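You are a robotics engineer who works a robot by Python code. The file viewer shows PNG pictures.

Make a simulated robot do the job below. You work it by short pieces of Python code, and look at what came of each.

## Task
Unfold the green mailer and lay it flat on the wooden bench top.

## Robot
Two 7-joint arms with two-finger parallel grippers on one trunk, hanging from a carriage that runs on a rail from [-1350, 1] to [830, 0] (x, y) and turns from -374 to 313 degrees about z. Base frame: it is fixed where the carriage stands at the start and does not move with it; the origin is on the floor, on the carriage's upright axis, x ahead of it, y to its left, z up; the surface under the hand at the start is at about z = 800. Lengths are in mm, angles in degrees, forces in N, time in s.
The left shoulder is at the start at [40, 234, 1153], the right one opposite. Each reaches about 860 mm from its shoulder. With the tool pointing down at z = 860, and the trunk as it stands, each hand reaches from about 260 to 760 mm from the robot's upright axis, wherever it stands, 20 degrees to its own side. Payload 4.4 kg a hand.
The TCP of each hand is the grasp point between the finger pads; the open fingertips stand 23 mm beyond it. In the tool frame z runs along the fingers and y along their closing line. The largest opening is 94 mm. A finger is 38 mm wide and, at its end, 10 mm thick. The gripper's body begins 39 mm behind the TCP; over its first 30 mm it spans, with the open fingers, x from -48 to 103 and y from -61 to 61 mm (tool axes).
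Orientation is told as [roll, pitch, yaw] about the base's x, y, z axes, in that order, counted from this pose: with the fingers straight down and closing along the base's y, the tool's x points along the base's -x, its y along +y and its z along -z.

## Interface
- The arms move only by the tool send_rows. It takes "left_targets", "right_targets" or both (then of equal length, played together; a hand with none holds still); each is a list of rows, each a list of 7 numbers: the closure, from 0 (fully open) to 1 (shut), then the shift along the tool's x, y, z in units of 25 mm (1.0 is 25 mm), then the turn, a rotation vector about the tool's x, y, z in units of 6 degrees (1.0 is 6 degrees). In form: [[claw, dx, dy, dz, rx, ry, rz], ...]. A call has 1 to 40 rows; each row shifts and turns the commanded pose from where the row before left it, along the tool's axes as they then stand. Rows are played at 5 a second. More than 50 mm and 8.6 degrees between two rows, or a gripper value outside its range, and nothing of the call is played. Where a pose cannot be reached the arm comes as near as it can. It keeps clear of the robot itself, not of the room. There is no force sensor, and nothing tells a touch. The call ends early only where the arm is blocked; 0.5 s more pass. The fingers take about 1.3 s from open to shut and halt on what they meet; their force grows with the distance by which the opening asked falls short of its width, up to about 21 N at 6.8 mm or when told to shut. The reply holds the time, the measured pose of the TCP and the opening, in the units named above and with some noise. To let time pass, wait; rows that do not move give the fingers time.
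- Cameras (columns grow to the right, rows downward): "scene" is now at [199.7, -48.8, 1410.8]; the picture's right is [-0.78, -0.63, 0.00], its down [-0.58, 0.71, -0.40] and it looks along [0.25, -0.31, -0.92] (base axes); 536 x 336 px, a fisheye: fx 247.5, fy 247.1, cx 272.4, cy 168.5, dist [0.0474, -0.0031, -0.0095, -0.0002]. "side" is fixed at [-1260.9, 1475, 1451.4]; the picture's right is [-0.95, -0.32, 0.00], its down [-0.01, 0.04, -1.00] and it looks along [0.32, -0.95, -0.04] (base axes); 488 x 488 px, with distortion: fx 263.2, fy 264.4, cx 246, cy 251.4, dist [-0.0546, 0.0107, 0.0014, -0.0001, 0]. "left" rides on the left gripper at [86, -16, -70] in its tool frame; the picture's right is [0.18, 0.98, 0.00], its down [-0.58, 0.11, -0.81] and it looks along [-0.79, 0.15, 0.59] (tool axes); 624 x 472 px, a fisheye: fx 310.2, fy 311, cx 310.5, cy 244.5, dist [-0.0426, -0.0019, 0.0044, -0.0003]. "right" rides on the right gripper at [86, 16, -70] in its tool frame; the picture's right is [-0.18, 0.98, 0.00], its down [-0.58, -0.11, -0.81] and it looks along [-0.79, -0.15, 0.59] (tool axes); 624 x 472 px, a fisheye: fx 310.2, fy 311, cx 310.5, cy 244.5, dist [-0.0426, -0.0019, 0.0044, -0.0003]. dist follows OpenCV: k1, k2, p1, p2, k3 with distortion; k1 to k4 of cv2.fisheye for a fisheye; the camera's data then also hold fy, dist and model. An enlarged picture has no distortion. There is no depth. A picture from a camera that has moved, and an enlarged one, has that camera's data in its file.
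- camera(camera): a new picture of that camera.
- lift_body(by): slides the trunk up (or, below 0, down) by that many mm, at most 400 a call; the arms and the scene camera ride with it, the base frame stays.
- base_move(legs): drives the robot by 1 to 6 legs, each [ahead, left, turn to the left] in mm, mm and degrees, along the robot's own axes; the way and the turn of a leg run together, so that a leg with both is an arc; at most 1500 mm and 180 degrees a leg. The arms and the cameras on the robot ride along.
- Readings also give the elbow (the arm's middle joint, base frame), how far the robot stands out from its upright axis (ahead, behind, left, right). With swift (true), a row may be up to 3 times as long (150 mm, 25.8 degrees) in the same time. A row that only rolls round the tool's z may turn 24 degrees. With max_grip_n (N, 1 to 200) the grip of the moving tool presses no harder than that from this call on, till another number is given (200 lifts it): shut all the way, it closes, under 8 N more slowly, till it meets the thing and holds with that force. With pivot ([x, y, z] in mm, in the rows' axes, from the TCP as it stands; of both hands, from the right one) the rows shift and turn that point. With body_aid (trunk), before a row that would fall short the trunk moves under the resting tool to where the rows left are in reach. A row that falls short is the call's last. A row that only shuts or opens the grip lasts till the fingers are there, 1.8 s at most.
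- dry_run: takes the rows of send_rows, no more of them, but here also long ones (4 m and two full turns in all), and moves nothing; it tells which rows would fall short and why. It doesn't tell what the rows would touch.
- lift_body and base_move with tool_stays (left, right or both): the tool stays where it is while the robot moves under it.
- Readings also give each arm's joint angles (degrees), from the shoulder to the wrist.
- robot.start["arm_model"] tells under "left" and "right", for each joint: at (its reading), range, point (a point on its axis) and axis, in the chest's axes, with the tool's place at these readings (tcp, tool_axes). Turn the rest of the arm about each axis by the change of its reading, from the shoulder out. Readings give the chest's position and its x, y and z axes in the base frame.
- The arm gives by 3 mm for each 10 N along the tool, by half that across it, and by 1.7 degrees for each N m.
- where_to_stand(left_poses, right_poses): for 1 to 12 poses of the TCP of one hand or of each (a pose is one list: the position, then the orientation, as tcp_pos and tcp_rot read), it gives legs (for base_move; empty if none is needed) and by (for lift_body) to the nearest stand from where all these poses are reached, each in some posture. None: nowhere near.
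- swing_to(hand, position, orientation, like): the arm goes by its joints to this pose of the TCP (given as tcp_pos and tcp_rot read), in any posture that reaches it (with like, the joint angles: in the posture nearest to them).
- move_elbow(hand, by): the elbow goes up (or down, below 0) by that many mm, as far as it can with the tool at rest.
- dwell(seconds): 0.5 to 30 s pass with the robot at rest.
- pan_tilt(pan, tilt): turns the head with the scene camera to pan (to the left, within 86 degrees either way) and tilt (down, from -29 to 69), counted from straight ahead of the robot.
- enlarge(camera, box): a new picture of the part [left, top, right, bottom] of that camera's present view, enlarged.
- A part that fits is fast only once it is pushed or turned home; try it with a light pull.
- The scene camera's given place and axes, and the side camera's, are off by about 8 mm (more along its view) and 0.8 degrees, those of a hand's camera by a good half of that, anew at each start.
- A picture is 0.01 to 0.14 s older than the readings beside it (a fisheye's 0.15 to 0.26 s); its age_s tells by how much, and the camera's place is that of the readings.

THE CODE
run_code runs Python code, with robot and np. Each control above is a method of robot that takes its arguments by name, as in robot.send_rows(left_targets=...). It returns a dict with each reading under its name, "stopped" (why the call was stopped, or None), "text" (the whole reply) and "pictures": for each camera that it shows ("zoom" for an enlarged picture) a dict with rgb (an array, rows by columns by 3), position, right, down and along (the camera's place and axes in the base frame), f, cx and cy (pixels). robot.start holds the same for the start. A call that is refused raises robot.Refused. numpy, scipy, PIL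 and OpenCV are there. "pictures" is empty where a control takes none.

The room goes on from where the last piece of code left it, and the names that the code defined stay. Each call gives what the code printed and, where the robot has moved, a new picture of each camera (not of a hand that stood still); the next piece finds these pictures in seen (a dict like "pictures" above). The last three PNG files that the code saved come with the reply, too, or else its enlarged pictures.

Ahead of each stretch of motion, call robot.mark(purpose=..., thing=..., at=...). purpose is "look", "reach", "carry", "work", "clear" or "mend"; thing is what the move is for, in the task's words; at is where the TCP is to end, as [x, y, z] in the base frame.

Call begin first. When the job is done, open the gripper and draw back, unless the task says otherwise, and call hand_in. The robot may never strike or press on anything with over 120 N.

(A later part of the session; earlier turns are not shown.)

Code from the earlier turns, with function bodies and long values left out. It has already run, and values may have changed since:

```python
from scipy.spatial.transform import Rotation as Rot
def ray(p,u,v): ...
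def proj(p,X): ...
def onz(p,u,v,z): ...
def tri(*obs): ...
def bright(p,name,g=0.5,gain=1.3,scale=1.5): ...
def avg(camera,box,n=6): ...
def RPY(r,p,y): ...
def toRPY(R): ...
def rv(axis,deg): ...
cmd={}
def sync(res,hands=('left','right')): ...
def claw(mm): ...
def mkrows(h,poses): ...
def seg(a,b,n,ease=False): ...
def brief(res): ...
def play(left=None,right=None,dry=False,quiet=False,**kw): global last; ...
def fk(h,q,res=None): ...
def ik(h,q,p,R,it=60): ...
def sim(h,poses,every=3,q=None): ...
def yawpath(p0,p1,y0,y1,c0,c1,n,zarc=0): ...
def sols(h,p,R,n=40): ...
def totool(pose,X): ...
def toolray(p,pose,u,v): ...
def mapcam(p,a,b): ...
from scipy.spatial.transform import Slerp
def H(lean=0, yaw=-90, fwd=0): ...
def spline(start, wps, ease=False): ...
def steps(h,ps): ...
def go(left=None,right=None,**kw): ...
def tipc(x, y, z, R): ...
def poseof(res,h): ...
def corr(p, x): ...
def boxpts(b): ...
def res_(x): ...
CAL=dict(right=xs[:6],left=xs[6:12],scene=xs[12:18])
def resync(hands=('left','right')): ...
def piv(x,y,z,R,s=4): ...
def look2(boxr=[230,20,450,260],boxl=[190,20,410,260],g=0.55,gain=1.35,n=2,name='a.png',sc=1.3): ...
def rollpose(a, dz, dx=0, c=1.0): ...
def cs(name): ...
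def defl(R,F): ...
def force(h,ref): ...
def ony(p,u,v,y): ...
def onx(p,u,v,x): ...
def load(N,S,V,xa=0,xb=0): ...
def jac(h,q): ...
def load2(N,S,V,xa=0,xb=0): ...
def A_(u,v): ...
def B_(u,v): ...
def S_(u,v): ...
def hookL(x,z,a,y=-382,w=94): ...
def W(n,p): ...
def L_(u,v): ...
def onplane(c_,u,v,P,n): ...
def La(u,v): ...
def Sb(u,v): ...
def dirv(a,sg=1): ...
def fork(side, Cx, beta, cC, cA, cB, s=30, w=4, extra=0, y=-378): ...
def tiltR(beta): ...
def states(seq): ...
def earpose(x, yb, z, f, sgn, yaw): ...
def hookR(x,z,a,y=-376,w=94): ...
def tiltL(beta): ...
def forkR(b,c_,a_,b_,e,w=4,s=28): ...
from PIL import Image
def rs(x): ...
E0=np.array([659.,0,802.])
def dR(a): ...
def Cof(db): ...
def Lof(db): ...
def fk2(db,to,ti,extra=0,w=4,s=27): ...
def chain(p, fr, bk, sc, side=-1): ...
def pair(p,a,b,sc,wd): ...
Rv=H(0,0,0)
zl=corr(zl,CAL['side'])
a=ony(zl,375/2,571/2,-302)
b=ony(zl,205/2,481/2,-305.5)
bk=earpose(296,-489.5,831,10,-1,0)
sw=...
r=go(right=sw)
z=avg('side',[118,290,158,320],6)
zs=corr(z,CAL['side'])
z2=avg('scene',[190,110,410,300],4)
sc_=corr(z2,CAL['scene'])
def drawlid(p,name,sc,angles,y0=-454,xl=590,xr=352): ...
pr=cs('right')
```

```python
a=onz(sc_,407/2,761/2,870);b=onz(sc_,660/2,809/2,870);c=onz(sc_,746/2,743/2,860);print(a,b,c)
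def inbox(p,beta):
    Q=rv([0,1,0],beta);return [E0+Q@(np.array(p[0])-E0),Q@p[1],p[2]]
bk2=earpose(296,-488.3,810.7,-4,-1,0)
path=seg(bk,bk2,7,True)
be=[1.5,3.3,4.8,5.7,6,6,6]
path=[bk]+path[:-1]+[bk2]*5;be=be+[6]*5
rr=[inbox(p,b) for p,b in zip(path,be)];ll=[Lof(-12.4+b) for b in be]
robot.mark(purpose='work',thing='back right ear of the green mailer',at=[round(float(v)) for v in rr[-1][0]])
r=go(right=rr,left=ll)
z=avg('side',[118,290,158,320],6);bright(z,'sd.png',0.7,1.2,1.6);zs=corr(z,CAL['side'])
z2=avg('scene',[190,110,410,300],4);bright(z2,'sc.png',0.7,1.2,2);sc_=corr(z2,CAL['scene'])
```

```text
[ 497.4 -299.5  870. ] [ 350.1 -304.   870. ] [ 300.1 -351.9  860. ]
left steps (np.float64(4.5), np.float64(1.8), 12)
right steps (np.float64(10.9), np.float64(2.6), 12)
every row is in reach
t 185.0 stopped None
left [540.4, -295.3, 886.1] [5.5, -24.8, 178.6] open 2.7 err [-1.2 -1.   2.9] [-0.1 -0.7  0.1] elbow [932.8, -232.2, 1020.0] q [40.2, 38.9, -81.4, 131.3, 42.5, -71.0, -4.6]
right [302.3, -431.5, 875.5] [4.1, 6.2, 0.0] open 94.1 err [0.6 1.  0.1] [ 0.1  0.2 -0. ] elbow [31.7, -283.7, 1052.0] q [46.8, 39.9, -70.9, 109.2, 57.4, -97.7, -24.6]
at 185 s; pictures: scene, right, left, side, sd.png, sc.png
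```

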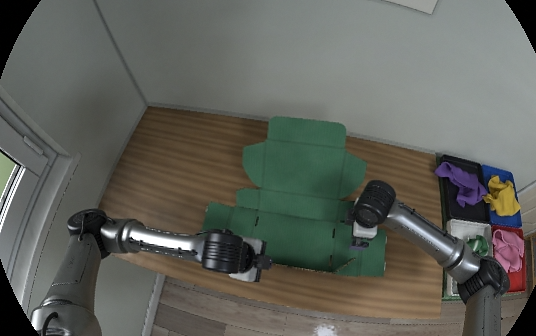

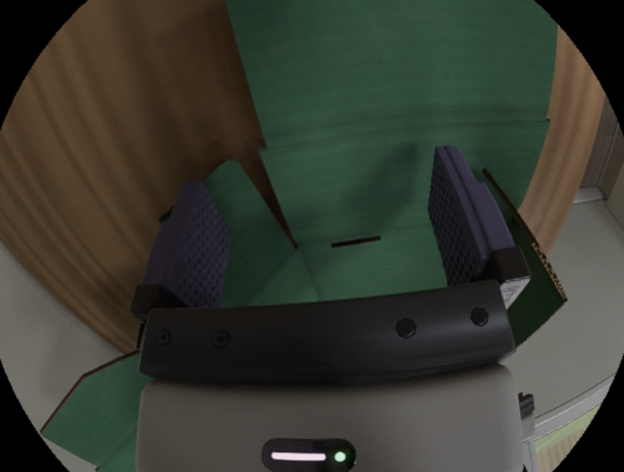

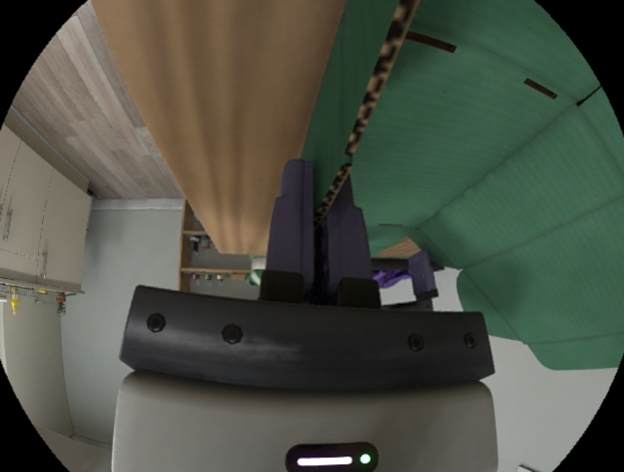

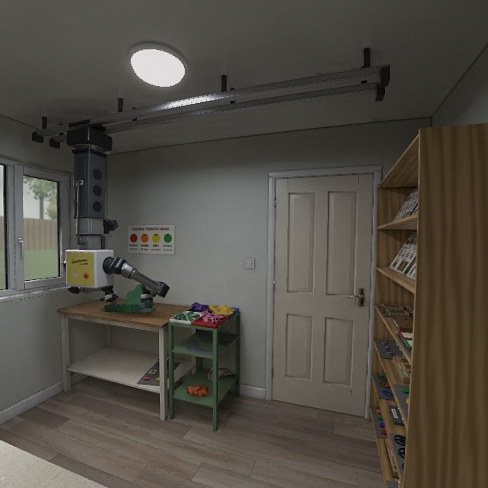

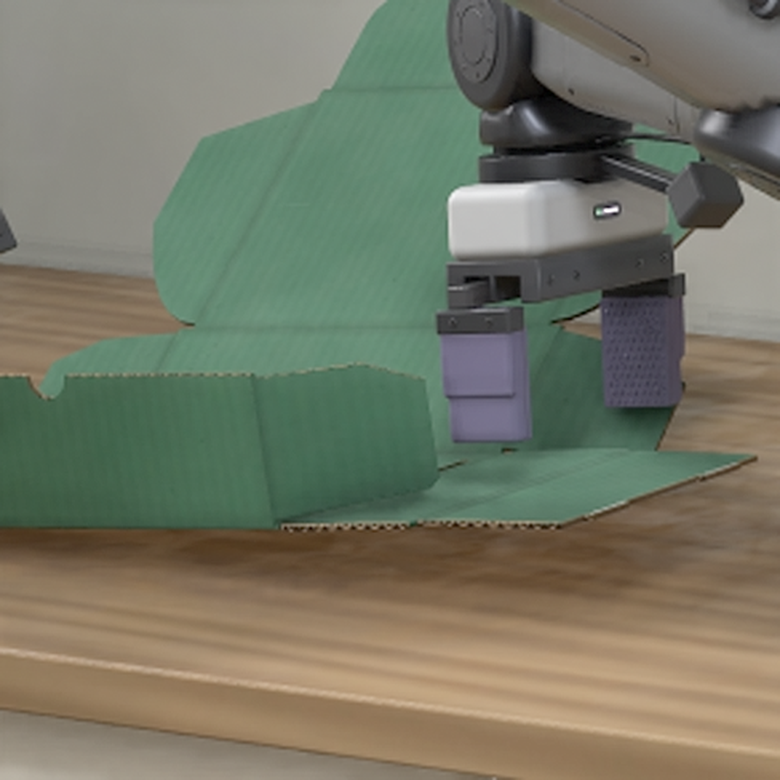

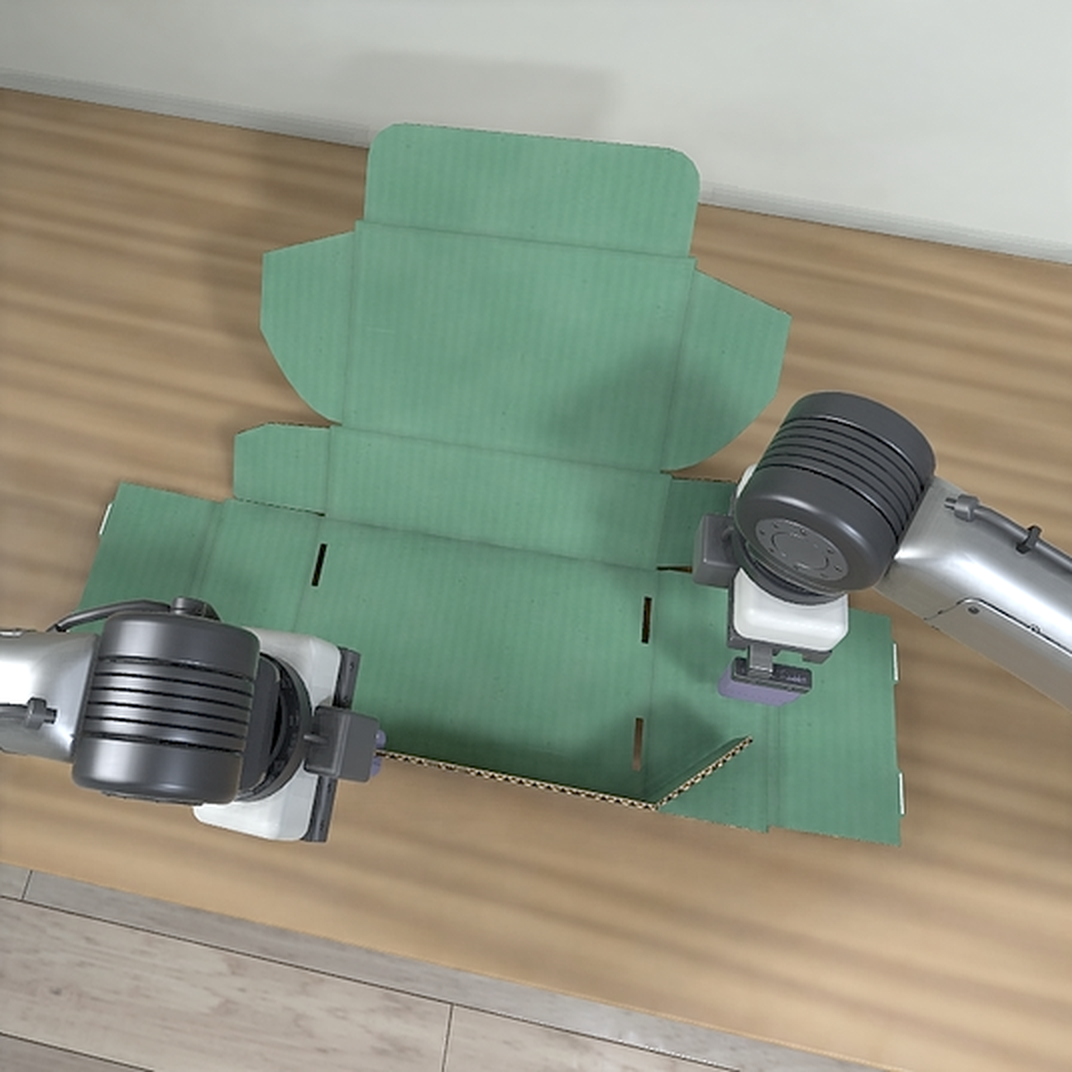

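```python
pr=cs('right')
def tobox(X,beta): return E0+rv([0,1,0],-beta)@(np.array(X)-E0)
hb=tri((pr,297,248),(sc_,657/2,569/2));print('hinge bottom',hb,tobox(hb[0],6))
ht=tri((zs,553/1.6,324/1.6),(sc_,662/2,472/2));print('lid corner',ht,tobox(ht[0],6))
o,d=ray(pr,233,160)
for t in np.arange(100,140,5.):
    X=o+d*t;v=X-hb[0];vb=rv([0,1,0],-6)@v;th=np.radians(44)
    print(t,np.round(vb,1),'len',round(np.linalg.norm(v),1),'n',round(vb[1]*np.cos(th)+vb[2]*np.sin(th),1),'h',round(-vb[1]*np.sin(th)+vb[2]*np.cos(th),1))
print('finger',tobox(np.array(r['right_tcp_pos'])+RPY(*r['right_tcp_rot'])@np.array([-19,-57.5,23]),6))
```

```text
hinge bottom (array([ 355.2, -454.3,  833.1]), array([2., 2.])) [ 353.6 -454.3  801.2]
lid corner (array([ 368.5, -505.4,  878.2]), array([2.7, 2.7])) [ 362.1 -505.4  847.4]
100.0 [-91.8  -0.3  29.6] len 96.5 n 20.3 h 21.5
105.0 [-89.1  -1.8  25.6] len 92.8 n 16.5 h 19.7
110.0 [-86.4  -3.2  21.7] len 89.2 n 12.7 h 17.8
115.0 [-83.7  -4.7  17.7] len 85.7 n 8.9 h 16.0
120.0 [-81.   -6.1  13.8] len 82.4 n 5.2 h 14.1
125.0 [-78.3  -7.5   9.8] len 79.3 n 1.4 h 12.3
130.0 [-75.6  -9.    5.8] len 76.4 n -2.4 h 10.5
135.0 [-72.9 -10.4   1.9] len 73.7 n -6.2 h 8.6
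finger [ 315.5 -487.2  810.7]
at 185 s; pictures: none, as the robot has not moved
```

```python
bk3=earpose(296,-491.6,807,-4,-1,0)
fr=earpose(294,-284.5,846,0,1,0)
path=seg(bk2,bk3,2)+[bk3]*4+spline(bk3,[(3,tipc(296,-412,830,H(0,0,-2)),H(0,0,-2),0.),(4,tipc(295,-365,845,Rv),Rv,0.),W(3,fr)])+[fr]*4
be=[6]*7+[5.5,4.3,2.8,1.4,0.5,0]+[0]*7
print(len(path),len(be))
rr=[inbox(p,b) for p,b in zip(path,be)];ll=[Lof(-12.4+b) for b in be]
robot.mark(purpose='work',thing='right ears of the green mailer',at=[round(float(v)) for v in rr[-1][0]])
r=go(right=rr,left=ll)
z=avg('side',[118,290,158,320],6);bright(z,'sd.png',0.7,1.2,1.6);zs=corr(z,CAL['side'])
z2=avg('scene',[190,110,410,300],4);bright(z2,'sc.png',0.7,1.2,2);sc_=corr(z2,CAL['scene'])
```

```text
20 20
left steps (np.float64(3.7), np.float64(1.5), 20)
right steps (np.float64(13.7), np.float64(1.6), 20)
every row is in reach
t 189.1 stopped None
left [532.4, -293.6, 873.1] [5.4, -19.7, 178.3] open 2.7 err [-1.4  0.7  2.6] [-0.1  0.2 -0.3] elbow [912.2, -239.9, 1011.0] q [40.7, 35.4, -83.4, 129.2, 40.5, -76.4, -3.1]
right [294.1, -342.0, 868.9] [0.2, 0.4, 0.0] open 93.8 err [ 0.1  0.  -0.1] [ 0.2  0.4 -0. ] elbow [-10.8, -227.3, 1048.2] q [38.5, 48.7, -72.5, 126.5, 50.6, -90.8, -16.2]
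at 189 s; pictures: scene, right, left, side, sd.png, sc.png
```

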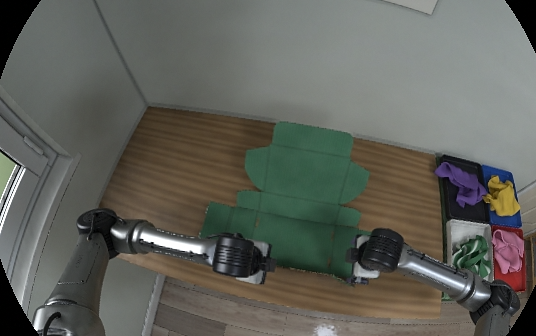

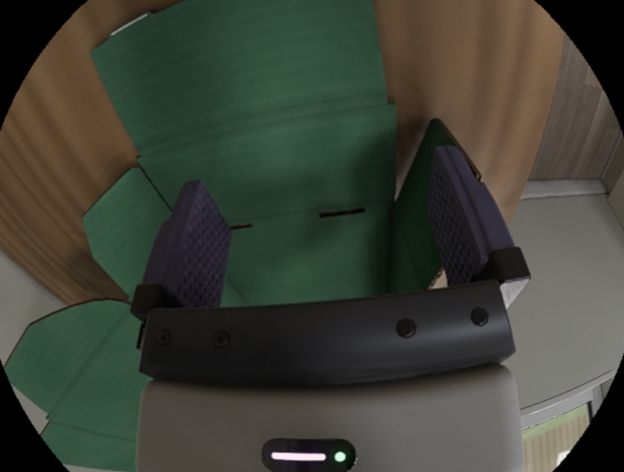

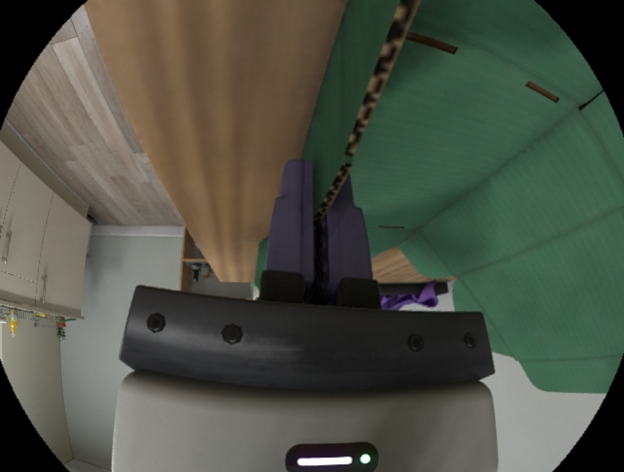

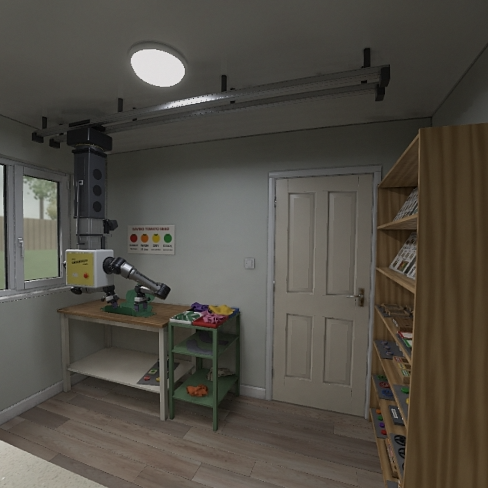

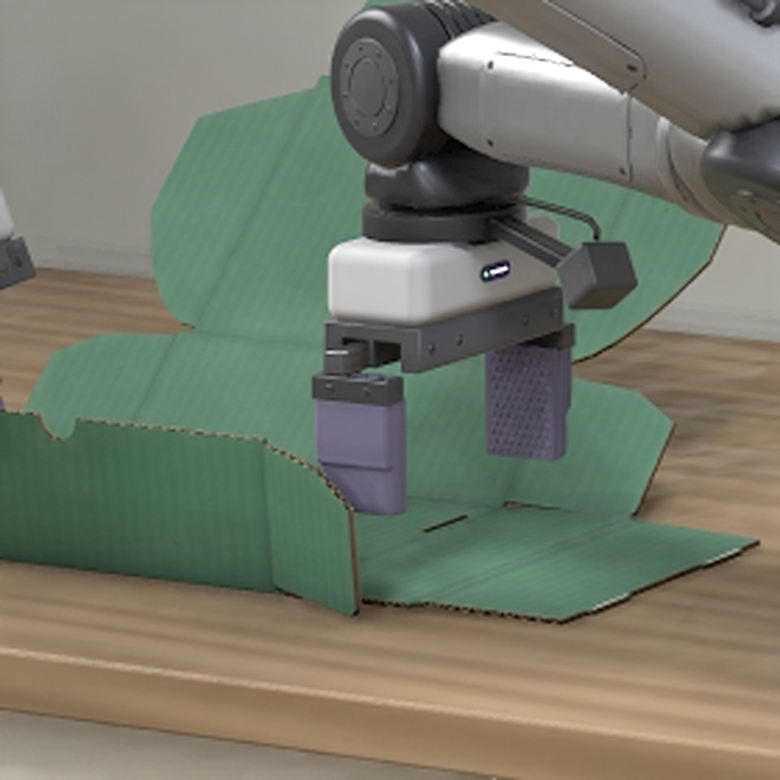

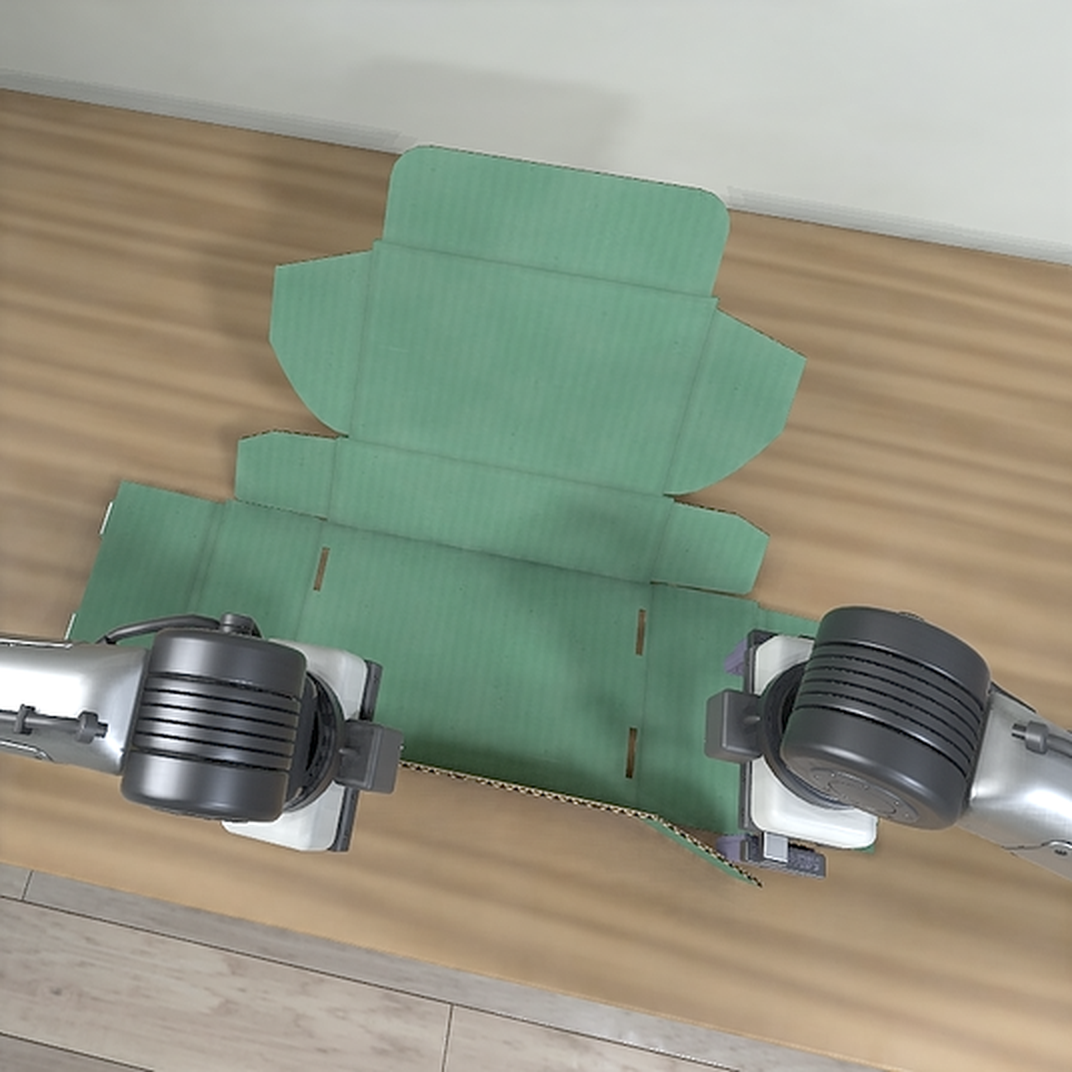

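```python
a=onz(sc_,401/2,763/2,870);b=onz(sc_,651/2,817/2,870);print(a,b)
Rp=H(0,0,5)
ab=[tipc(412,-293,886,Rp),Rp,claw(36)]
rr=spline(cmd['right'],[(3,tipc(296,-356,866,Rv),Rv,0.),(3,tipc(325,-345,892,Rv),Rv,claw(72)),W(5,ab)])
for i in range(0,11): print(i,np.round(rr[i][0]+23*rr[i][1][:,2]),round(94*(1-rr[i][2])))
# later: front wall turned out by the right hand
def wallpose(x,yc,zc,ang,d=50,yaw=0):
    R=H(0,yaw,ang);up=-R[:,2];return [np.array([x,yc,zc])+up*(d+23),R,1.]
test=[wallpose(412,-280,801.3+40*max(0,(a_-40)/58),a_) for a_ in np.linspace(5,98,14)]
q=sim('right',rr,every=20);q=sim('right',test,every=2,q=q)
robot.mark(purpose='reach',thing='front wall of the green mailer',at=[round(float(v)) for v in ab[0]])
r=go(right=rr)
z2=avg('scene',[190,110,410,300],4);bright(z2,'sc.png',0.7,1.2,2);sc_=corr(z2,CAL['scene'])
```

```text
[ 500.6 -297.8  870. ] [ 354.6 -298.8  870. ]
0 [ 294. -350.  852.] 94
1 [ 295. -354.  859.] 94
2 [ 296. -356.  866.] 94
3 [ 301. -354.  876.] 87
4 [ 312. -350.  887.] 79
5 [ 325. -345.  892.] 72
6 [ 338. -339.  892.] 65
7 [ 354. -330.  892.] 58
8 [ 371. -320.  891.] 50
9 [ 391. -307.  889.] 43
10 [ 412. -293.  886.] 36
0 [ 294.2 -349.6  875. ] elbow [ -10.7 -232.1 1051.7] q [ 39.3  48.7 -71.9 126.1  51.5 -90.8 -16.7] e 0.1
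10 [ 412.  -291.   908.9] elbow [  92.8 -276.4  999.1] q [  40.4   29.8  -78.2  133.3   42.6 -106.6    2.6] e 0.0
0 [ 412.  -273.6  874. ] elbow [  88.6 -258.5  986.5] q [  37.    30.4  -82.   131.5   36.9 -103.     2.4] e 0.0
2 [ 412.  -255.9  870.2] elbow [  91.4 -248.1  976.9] q [  35.5   30.   -90.8  135.9   16.4 -105.6    6.6] e 0.2
4 [ 412.  -239.6  862.1] elbow [  98.4 -237.2  965.7] q [  33.9   28.7 -101.2  136.1   -5.2 -108.6    9.5] e 0.0
6 [ 412.  -225.8  855.7] elbow [ 109.4 -229.3  955.4] q [  32.7   26.6 -110.9  133.1  -25.1 -112.4   11.7] e 0.1
8 [ 412.  -215.4  850.6] elbow [ 117.6 -213.4  942.7] q [  29.9   25.  -116.6  127.5  -43.9 -115.    11.2] e 0.2
10 [ 412.  -209.   843.5] elbow [ 120.3 -190.9  930.6] q [  25.9   24.4 -118.   119.6  -61.3 -115.    10.2] e 0.2
12 [ 412.  -207.   835.3] elbow [ 125.2 -174.6  922. ] q [  22.9   23.5 -117.7  110.4  -75.9 -115.    11.1] e 0.2
13 [ 412.  -207.7  831.1] elbow [ 128.2 -167.3  918.2] q [  21.5   23.1 -116.7  105.4  -82.6 -115.    12. ] e 0.2
right steps (np.float64(26.0), np.float64(1.0), 11)
every row is in reach
t 191.8 stopped None
left [532.8, -293.6, 873.1] [5.4, -19.7, 178.3] open 2.7 err [-1.   0.7  2.6] [-0.1  0.2 -0.3] elbow [916.0, -241.8, 1012.0] q [40.7, 35.4, -83.4, 129.2, 40.6, -76.4, -3.2]
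right [411.3, -290.5, 909.5] [-5.0, 0.4, 0.0] open 36.2 err [-0.7  0.5  0.6] [ 0.   0.4 -0. ] elbow [92.8, -291.4, 1018.6] q [45.2, 30.4, -83.0, 133.2, 45.0, -103.8, 6.1]
at 192 s; pictures: scene, right, side, sc.png
```

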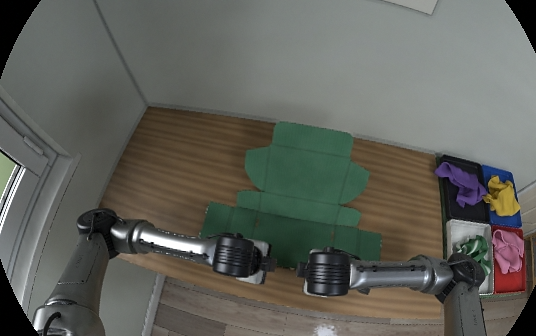

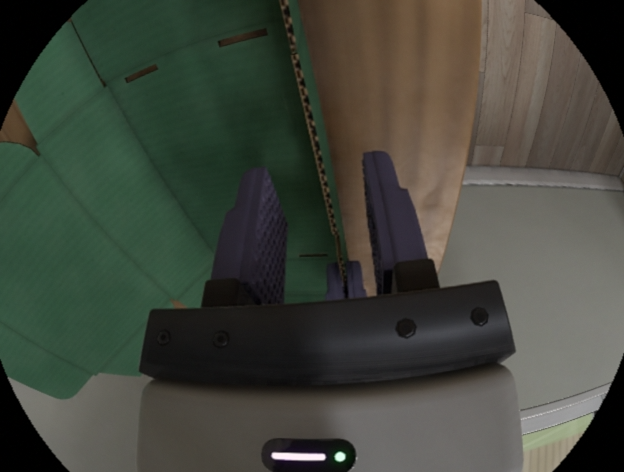

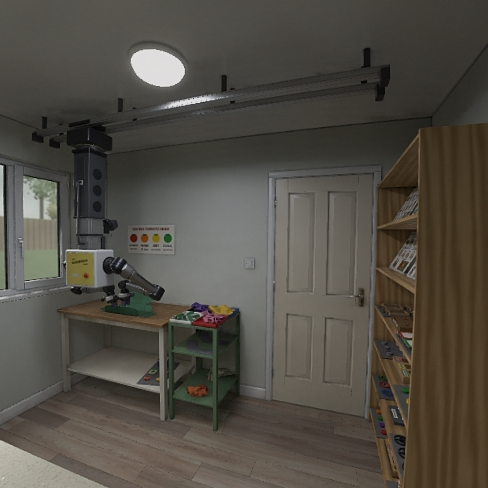

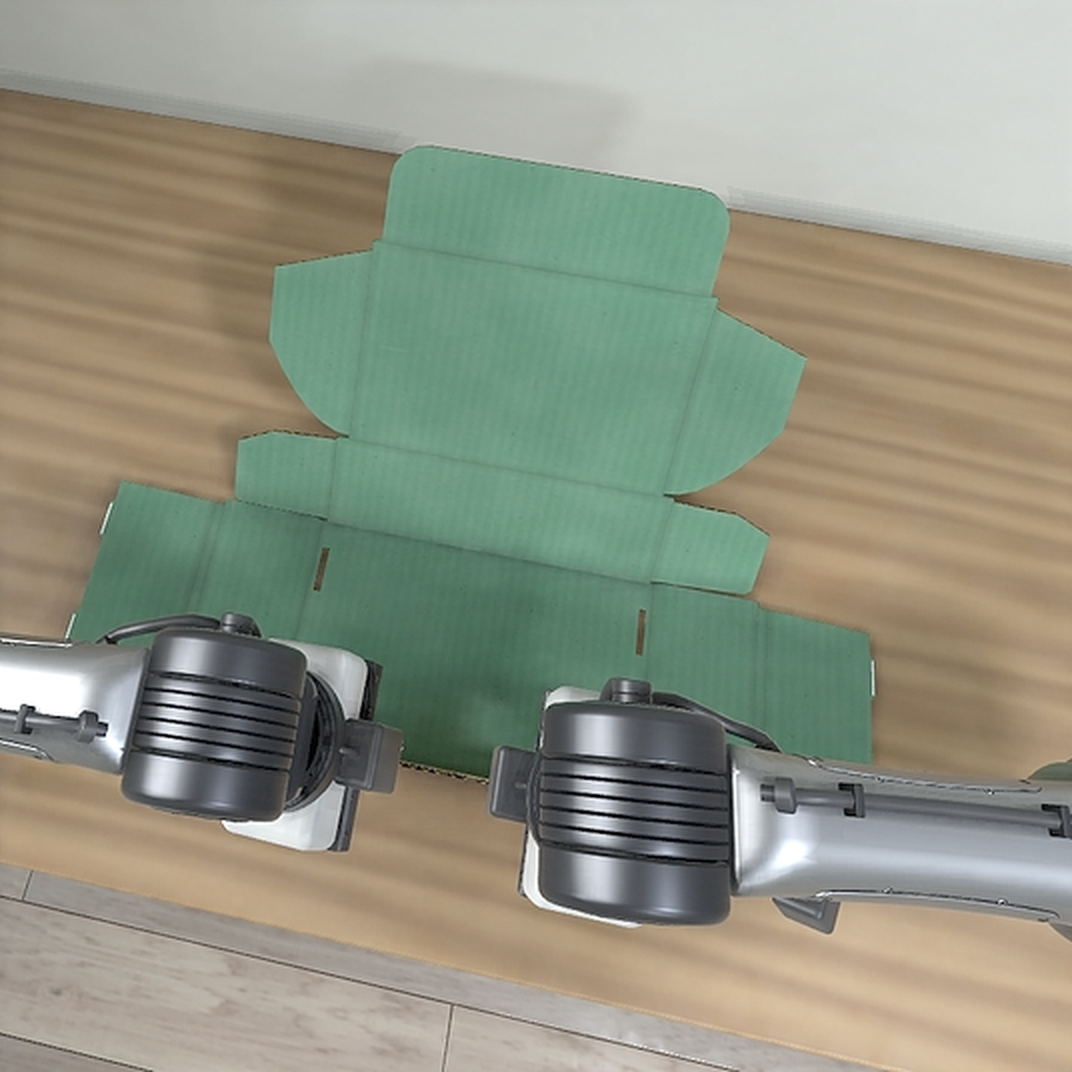

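```python
pr=cs('right')
for u,v in ((283,3),(297,60),(312,130),(328,200),(337,235),(343,265)): print('wall top',onz(pr,u,v,869.5))
for u,v in ((481,20),(476,100),(466,170),(452,230)): print('bench edge',onz(pr,u,v,800))
for u,v in ((20,884),(450,997),(780,1062)): print('bench edge scene',onz(sc_,u/2,v/2,800))
for u,v in ((20,93),(380,148),(760,214),(1060,262)): print('bench back',onz(sc_,u/2,v/2,800))
print('back crease',onz(pr,105,85,802.6),onz(pr,212,250,802.6),onz(sc_,328/2,519/2,802.6),onz(sc_,651/2,582/2,802.6))
def wallpose(x,yc,zc,ang,d=50,lean=-12):
    R=H(lean,0,ang);up=rv([1,0,0],-ang)@np.array([0,0,1.]);return [np.array([x,yc,zc])+up*d-23*R[:,2],R,1.]
for lean in (-12,-20):
    test=[wallpose(412,-282,801.3+60*max(0,(a_-40)/50),a_,lean=lean) for a_ in np.linspace(5,90,14)]+[wallpose(412,-282,801.3+h_,a_,lean=lean) for h_,a_ in ((40,86),(20,82),(0,76))]
    q=sim('right',test,every=4)
```

```text
wall top [ 337.  -294.3  869.5]
wall top [ 360.4 -294.3  869.5]
wall top [ 392.8 -294.7  869.5]
wall top [ 435.5 -294.3  869.5]
wall top [ 464.7 -293.1  869.5]
wall top [ 497.3 -292.9  869.5]
bench edge [ 359.5 -195.5  800. ]
bench edge [ 417.  -195.1  800. ]
bench edge [ 479.6 -194.1  800. ]
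bench edge [ 554.7 -193.8  800. ]
bench edge scene [ 718.2 -188.8  800. ]
bench edge scene [ 447.5 -185.   800. ]
bench edge scene [ 256.  -192.7  800. ]
bench back [ 955.6 -794.1  800. ]
bench back [ 618.8 -798.6  800. ]
bench back [ 286.5 -794.7  800. ]
bench back [  41.  -795.9  800. ]
back crease [ 356.6 -446.6  802.6] [ 565.7 -442.7  802.6] [ 585.2 -455.2  802.6] [ 352.1 -456.7  802.6]
0 [ 407.2 -275.7  873.5] elbow [  47.4 -251.8 1009.7] q [ 38.6  37.6 -83.7 133.9  37.4 -86.    1.3] e 0.1
4 [ 407.2 -244.5  863.3] elbow [  51.1 -214.1  979.8] q [ 31.2  36.8 -96.5 138.9  -5.1 -91.1   5.6] e 0.0
8 [ 407.2 -221.   861.2] elbow [  60.6 -182.1  956.6] q [  25.4   34.7 -108.7  133.8  -44.3  -95.3    6.6] e 0.0
12 [ 407.2 -210.   861.7] elbow [  75.5 -171.2  943.2] q [  23.4   31.9 -115.7  122.1  -74.   -99.7    8.4] e 0.0
16 [ 407.2 -211.7  818.8] elbow [  76.9 -167.2  940.9] q [  22.5   31.6 -114.6  117.8  -66.5  -96.1   14.2] e 0.0
0 [ 404.1 -275.8  872.6] elbow [  23.1 -232.8 1015.5] q [ 36.2  42.  -81.8 134.5  37.3 -75.5  -2.1] e 0.0
4 [ 404.1 -245.   862.6] elbow [  22.2 -182.1  984.3] q [ 25.6  42.  -90.7 139.4  -6.4 -78.2   1.1] e 0.0
8 [ 404.1 -221.7  860.7] elbow [  25.  -135.3  963.4] q [ 16.7  41.2 -98.5 134.6 -47.3 -78.1   3.1] e 0.1
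12 [ 404.1 -210.9  861.6] elbow [  35.  -117.3  951.3] q [  13.4   39.1 -103.   123.4  -80.   -80.1    8.6] e 0.0
16 [ 404.1 -212.5  818.6] elbow [  39.4 -116.6  948.1] q [  13.1   38.4 -102.2  118.8  -73.4  -77.4   13.4] e 0.0
at 192 s; pictures: none, as the robot has not moved
```

```python
RR0=H(-14,0,5);pR0=tipc(414,-296.2,851,RR0)
ER=np.array([283.,0,802.])
def Rof(b,dy=0):
    Q=rv([0,1,0],-b);return [ER+Q@(pR0-ER)+[0,dy,0],Q@RR0,1.]
dn=spline(cmd['right'],[(5,pR0,RR0,claw(14))])+[[pR0,RR0,1.]]
robot.mark(purpose='reach',thing='front wall of the green mailer',at=[round(float(v)) for v in pR0])
r=go(right=dn)
print(r['right_opening'])
def dL(a): return np.array([np.cos(np.radians(a)),0,np.sin(np.radians(a))])
CL0=np.array([590.,-375,801.3])
def CLof(b): return ER+rv([0,1,0],-b)@(CL0-ER)
def fkL(b,to,ti,extra=0,w=4,s=27,dC=(0,0,0)):
    B=CLof(b)+np.array(dC)+69*dL(to)+6.5*dL((to+ti)/2);mid=B+(s+18)*dL(ti);R=H(90-(ti+extra))
    return [mid-5*R[:,2],R,claw(w)]
pre=fkL(22,21,34,0,48,s=88)
c0=cmd['left'];upL=c0[0]-42*c0[1][:,2]
Rm=Slerp([0,1],Rot.from_matrix([c0[1],pre[1]]))(0.5).as_matrix()
ll=[[c0[0],c0[1],claw(14)]]+spline([c0[0],c0[1],claw(14)],[(3,upL,c0[1],claw(24)),(7,[650,-332,975],Rm,claw(40)),W(7,pre)])
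rr=[Rof(0)]*8+[Rof(22*(0.5*s+0.25*(1-np.cos(np.pi*s)))) for s in np.linspace(0,1,15)[1:]]
for i in range(0,18,2): print(i,np.round(ll[i][0]+23*ll[i][1][:,2]),np.round(toRPY(ll[i][1])))
q=sim('left',ll+[fkL(22,46,-18,-3)],every=6);q=sim('right',rr,every=7)
print(steps('left',ll));d=play(left=ll,right=rr,dry=True)
```

```text
right steps (np.float64(7.2), np.float64(2.8), 6)
every row is in reach
t 194.1 stopped None
left [532.9, -293.4, 873.1] [5.4, -19.6, 178.2] open 2.7 err [-0.9  0.9  2.6] [-0.1  0.1 -0.4] elbow [916.0, -241.8, 1012.0] q [40.7, 35.4, -83.4, 129.2, 40.7, -76.4, -3.2]
right [409.2, -293.5, 873.3] [-5.3, -13.6, 1.3] open 2.5 err [0.8 0.8 0.1] [-0.2  0.3  0. ] elbow [43.5, -252.8, 1013.9] q [39.2, 38.2, -81.8, 131.7, 39.6, -83.0, -1.5]
2.5
0 [ 526. -296.  849.] [  5. -20. 179.]
2 [ 534. -293.  876.] [  5. -20. 179.]
4 [ 548. -293.  900.] [   1.  -22. -175.]
6 [ 575. -302.  921.] [ -10.  -24. -161.]
8 [ 608. -316.  941.] [ -20.  -25. -146.]
10 [ 636. -330.  957.] [ -30.  -22. -132.]
12 [ 659. -342.  970.] [ -40.  -18. -118.]
14 [ 681. -355.  981.] [ -47.  -12. -106.]
16 [ 701. -368.  990.] [-54.  -4. -95.]
0 [ 533.8 -294.3  870.5] elbow [ 912.5 -241.7 1010.8] q [ 40.5  35.5 -83.5 128.9  40.4 -76.2  -3.2] e 0.0
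6 [ 585.1 -302.6  942. ] elbow [ 970.4 -222.6 1052.8] q [ 42.   46.4 -71.5 136.   60.6 -74.    6.7] e 0.0
12 [ 674.9 -344.1  986.5] elbow [1041.3 -157.5 1114.6] q [ 38.3  63.4 -57.6 128.3  95.3 -59.8  13.5] e 0.0
18 [ 669.6 -375.   951.9] elbow [968.8 -97.8 984.5] q [  9.5  45.3 -38.8  98.2 161.4 -66.  -24.5] e 0.0
0 [ 408.4 -294.3  873.2] elbow [  43.7 -253.3 1013.9] q [ 39.1  38.3 -81.8 131.7  39.6 -82.6  -1.5] e 0.0
7 [ 408.4 -294.3  873.2] elbow [  43.7 -253.3 1013.9] q [ 39.1  38.3 -81.8 131.7  39.6 -82.6  -1.5] e 0.0
14 [ 392.5 -294.3  895.9] elbow [   1.3 -228.8 1034.4] q [ 37.2  46.3 -77.8 135.7  42.9 -69.9  -4.9] e 0.0
21 [ 372.6 -294.3  915. ] elbow [ -38.7 -199.4 1062.1] q [ 35.1  54.8 -74.8 137.6  48.4 -54.6 -10.5] e 0.1
(np.float64(20.9), np.float64(7.0), 18)
every row is in reach
at 194 s; pictures: scene, right, side
```

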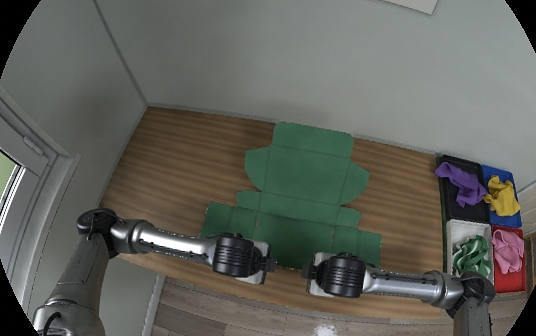

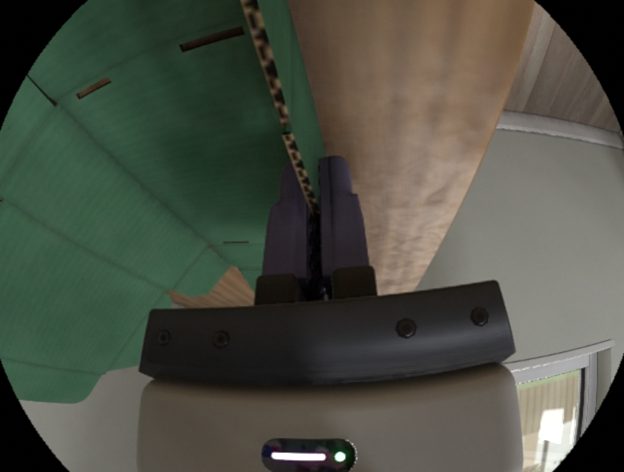

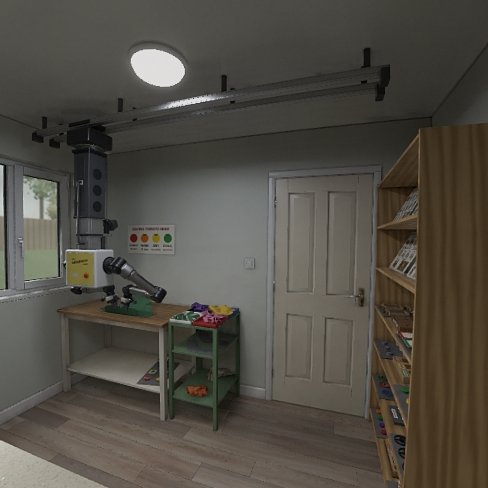

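```python
q=sim('left',ll+[fkL(22,21,34,0,48)],every=1)
S_=corr(robot.camera(camera='scene')['pictures']['scene'],CAL['scene'])
za=avg('scene',[0,90,150,320],2);bright(za,'sc.png',0.8,1.1,1.6);za=corr(za,CAL['scene'])
zb=avg('side',[0,200,110,340],2);bright(zb,'sd.png',0.7,1.2,1.6);zb=corr(zb,CAL['side'])
```

```text
0 [ 533.8 -294.3  870.5] elbow [ 912.5 -241.7 1010.8] q [ 40.5  35.5 -83.5 128.9  40.4 -76.2  -3.2] e 0.0
1 [ 536.7 -291.9  884.6] elbow [ 915.6 -244.3 1015.6] q [ 41.3  36.  -82.9 131.2  41.5 -77.8  -2.3] e 0.0
2 [ 541.6 -290.9  897.9] elbow [ 920.2 -246.5 1021.5] q [ 42.2  36.8 -82.1 133.2  42.9 -79.   -1.8] e 0.0
3 [ 547.8 -290.8  909.9] elbow [ 926.1 -247.8 1028. ] q [ 43.2  37.9 -81.3 134.9  44.5 -79.9  -1.4] e 0.0
4 [ 556.8 -292.3  921. ] elbow [ 938.1 -241.2 1033.5] q [ 42.7  40.1 -78.1 135.7  49.3 -78.5   2. ] e 0.0
5 [ 569.6 -296.5  931.7] elbow [ 953.4 -232.7 1042. ] q [ 42.3  43.  -74.7 136.1  54.7 -76.5   4.7] e 0.0
6 [ 585.1 -302.6  942. ] elbow [ 970.4 -222.6 1052.8] q [ 42.   46.4 -71.5 136.   60.6 -74.    6.7] e 0.0
7 [ 602.1 -309.9  951.7] elbow [ 987.2 -211.2 1065. ] q [ 41.7  49.9 -68.4 135.4  66.8 -71.3   8.1] e 0.0
8 [ 619.4 -317.7  960.5] elbow [1002.6 -199.3 1077.3] q [ 41.2  53.3 -65.6 134.3  73.  -68.6   9.1] e 0.0
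9 [ 635.7 -325.3  968.3] elbow [1015.5 -187.5 1088.8] q [ 40.7  56.4 -63.1 132.9  79.2 -66.1   9.9] e 0.0
10 [ 650. -332.  975.] elbow [1025.8 -176.7 1098.4] q [ 40.   59.1 -61.  131.4  84.8 -63.8  11. ] e 0.0
11 [ 662.7 -338.   980.9] elbow [1034.1 -166.8 1106.8] q [ 39.1  61.4 -59.2 129.9  90.1 -61.7  12.2] e 0.0
12 [ 674.9 -344.1  986.5] elbow [1041.3 -157.5 1114.6] q [ 38.3  63.4 -57.6 128.3  95.3 -59.8  13.5] e 0.0
13 [ 686.8 -350.2  991.7] elbow [1047.4 -148.7 1121.8] q [ 37.3  65.4 -56.1 126.7 100.4 -58.   14.9] e 0.0
14 [ 698.3 -356.4  996.3] elbow [1052.6 -140.6 1128.4] q [ 36.3  67.1 -54.8 125.1 105.2 -56.3  16.4] e 0.0
15 [ 709.4 -362.5 1000.4] elbow [1057.  -133.1 1134.5] q [ 35.3  68.6 -53.7 123.6 109.9 -54.6  18. ] e 0.0
16 [ 720.  -368.7 1003.7] elbow [1060.7 -126.3 1139.8] q [ 34.3  70.  -52.8 122.  114.3 -53.   19.8] e 0.0
17 [ 730.1 -375.  1006.2] elbow [1063.8 -120.2 1144.5] q [ 33.2  71.3 -52.  120.5 118.5 -51.3  21.7] e 0.0
18 [ 679.5 -375.   972. ] elbow [1042.1 -144.9 1106.2] q [ 33.6  63.8 -56.7 120.7 108.1 -47.3  28.6] e 0.0
at 194 s; pictures: sc.png, sd.png
```

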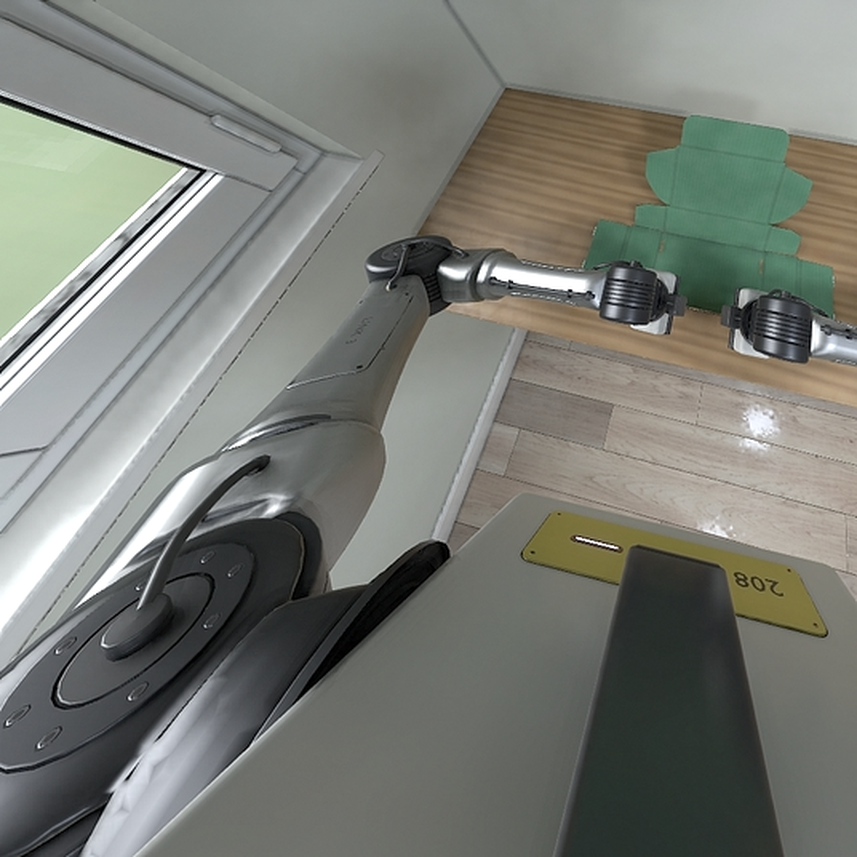

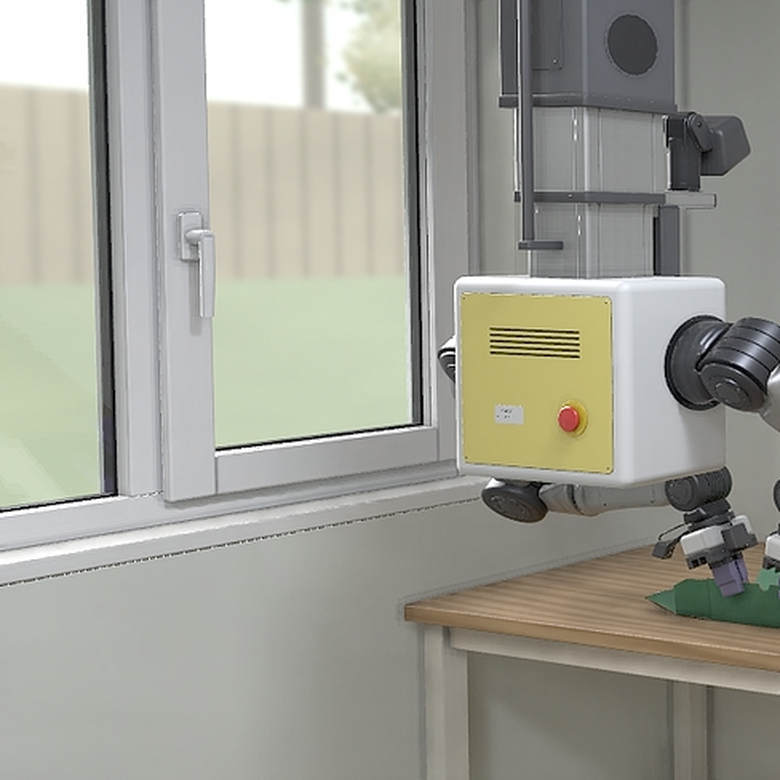

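```python
for x in (1100,1120,1140,1160): print(x,np.round(onx(za,290/1.6,283/1.6,x)),np.round(onx(zb,300/1.6,529/1.6,x)))
robot.mark(purpose='reach',thing='left inner wall of the green mailer',at=[round(float(v)) for v in pre[0]])
zz=[abs(onx(za,290/1.6,283/1.6,x)[2]-onx(zb,300/1.6,529/1.6,x)[2]) for x in range(1000,1200,5)];xs=1000+5*int(np.argmin(zz));print('sill edge x',xs)
if xs>=1105:
    r=play(left=ll,right=rr)
    z=avg('side',[88,278,132,318],6);bright(z,'sd.png',0.7,1.2,2);zs=corr(z,CAL['side'])
    z2=avg('scene',[170,150,320,290],4);bright(z2,'sc.png',0.7,1.2,1.8);sc_=corr(z2,CAL['scene'])
```

```text
1100 [1100. -193. 1010.] [1100.  -16.  978.]
1120 [1120. -192.  993.] [1120.  -29.  974.]
1140 [1140. -190.  976.] [1140.  -41.  970.]
1160 [1160. -189.  960.] [1160.  -54.  966.]
sill edge x 1150
t 199.2 stopped None
left [727.4, -376.3, 1007.7] [-56.3, 0.2, -90.0] open 47.5 err [-2.7 -1.3  1.5] [0.2 0.3 0. ] elbow [1064.6, -120.1, 1140.2] q [33.7, 70.9, -52.2, 120.4, 118.6, -51.4, 22.0]
right [372.0, -292.9, 914.8] [-5.9, -35.4, 1.6] open 2.4 err [-0.6  1.4 -0.2] [-0.2  0.5  0. ] elbow [-39.8, -199.7, 1060.4] q [35.0, 54.6, -74.6, 137.8, 48.1, -55.4, -10.2]
at 199 s; pictures: scene, right, left, side, sd.png, sc.png
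```

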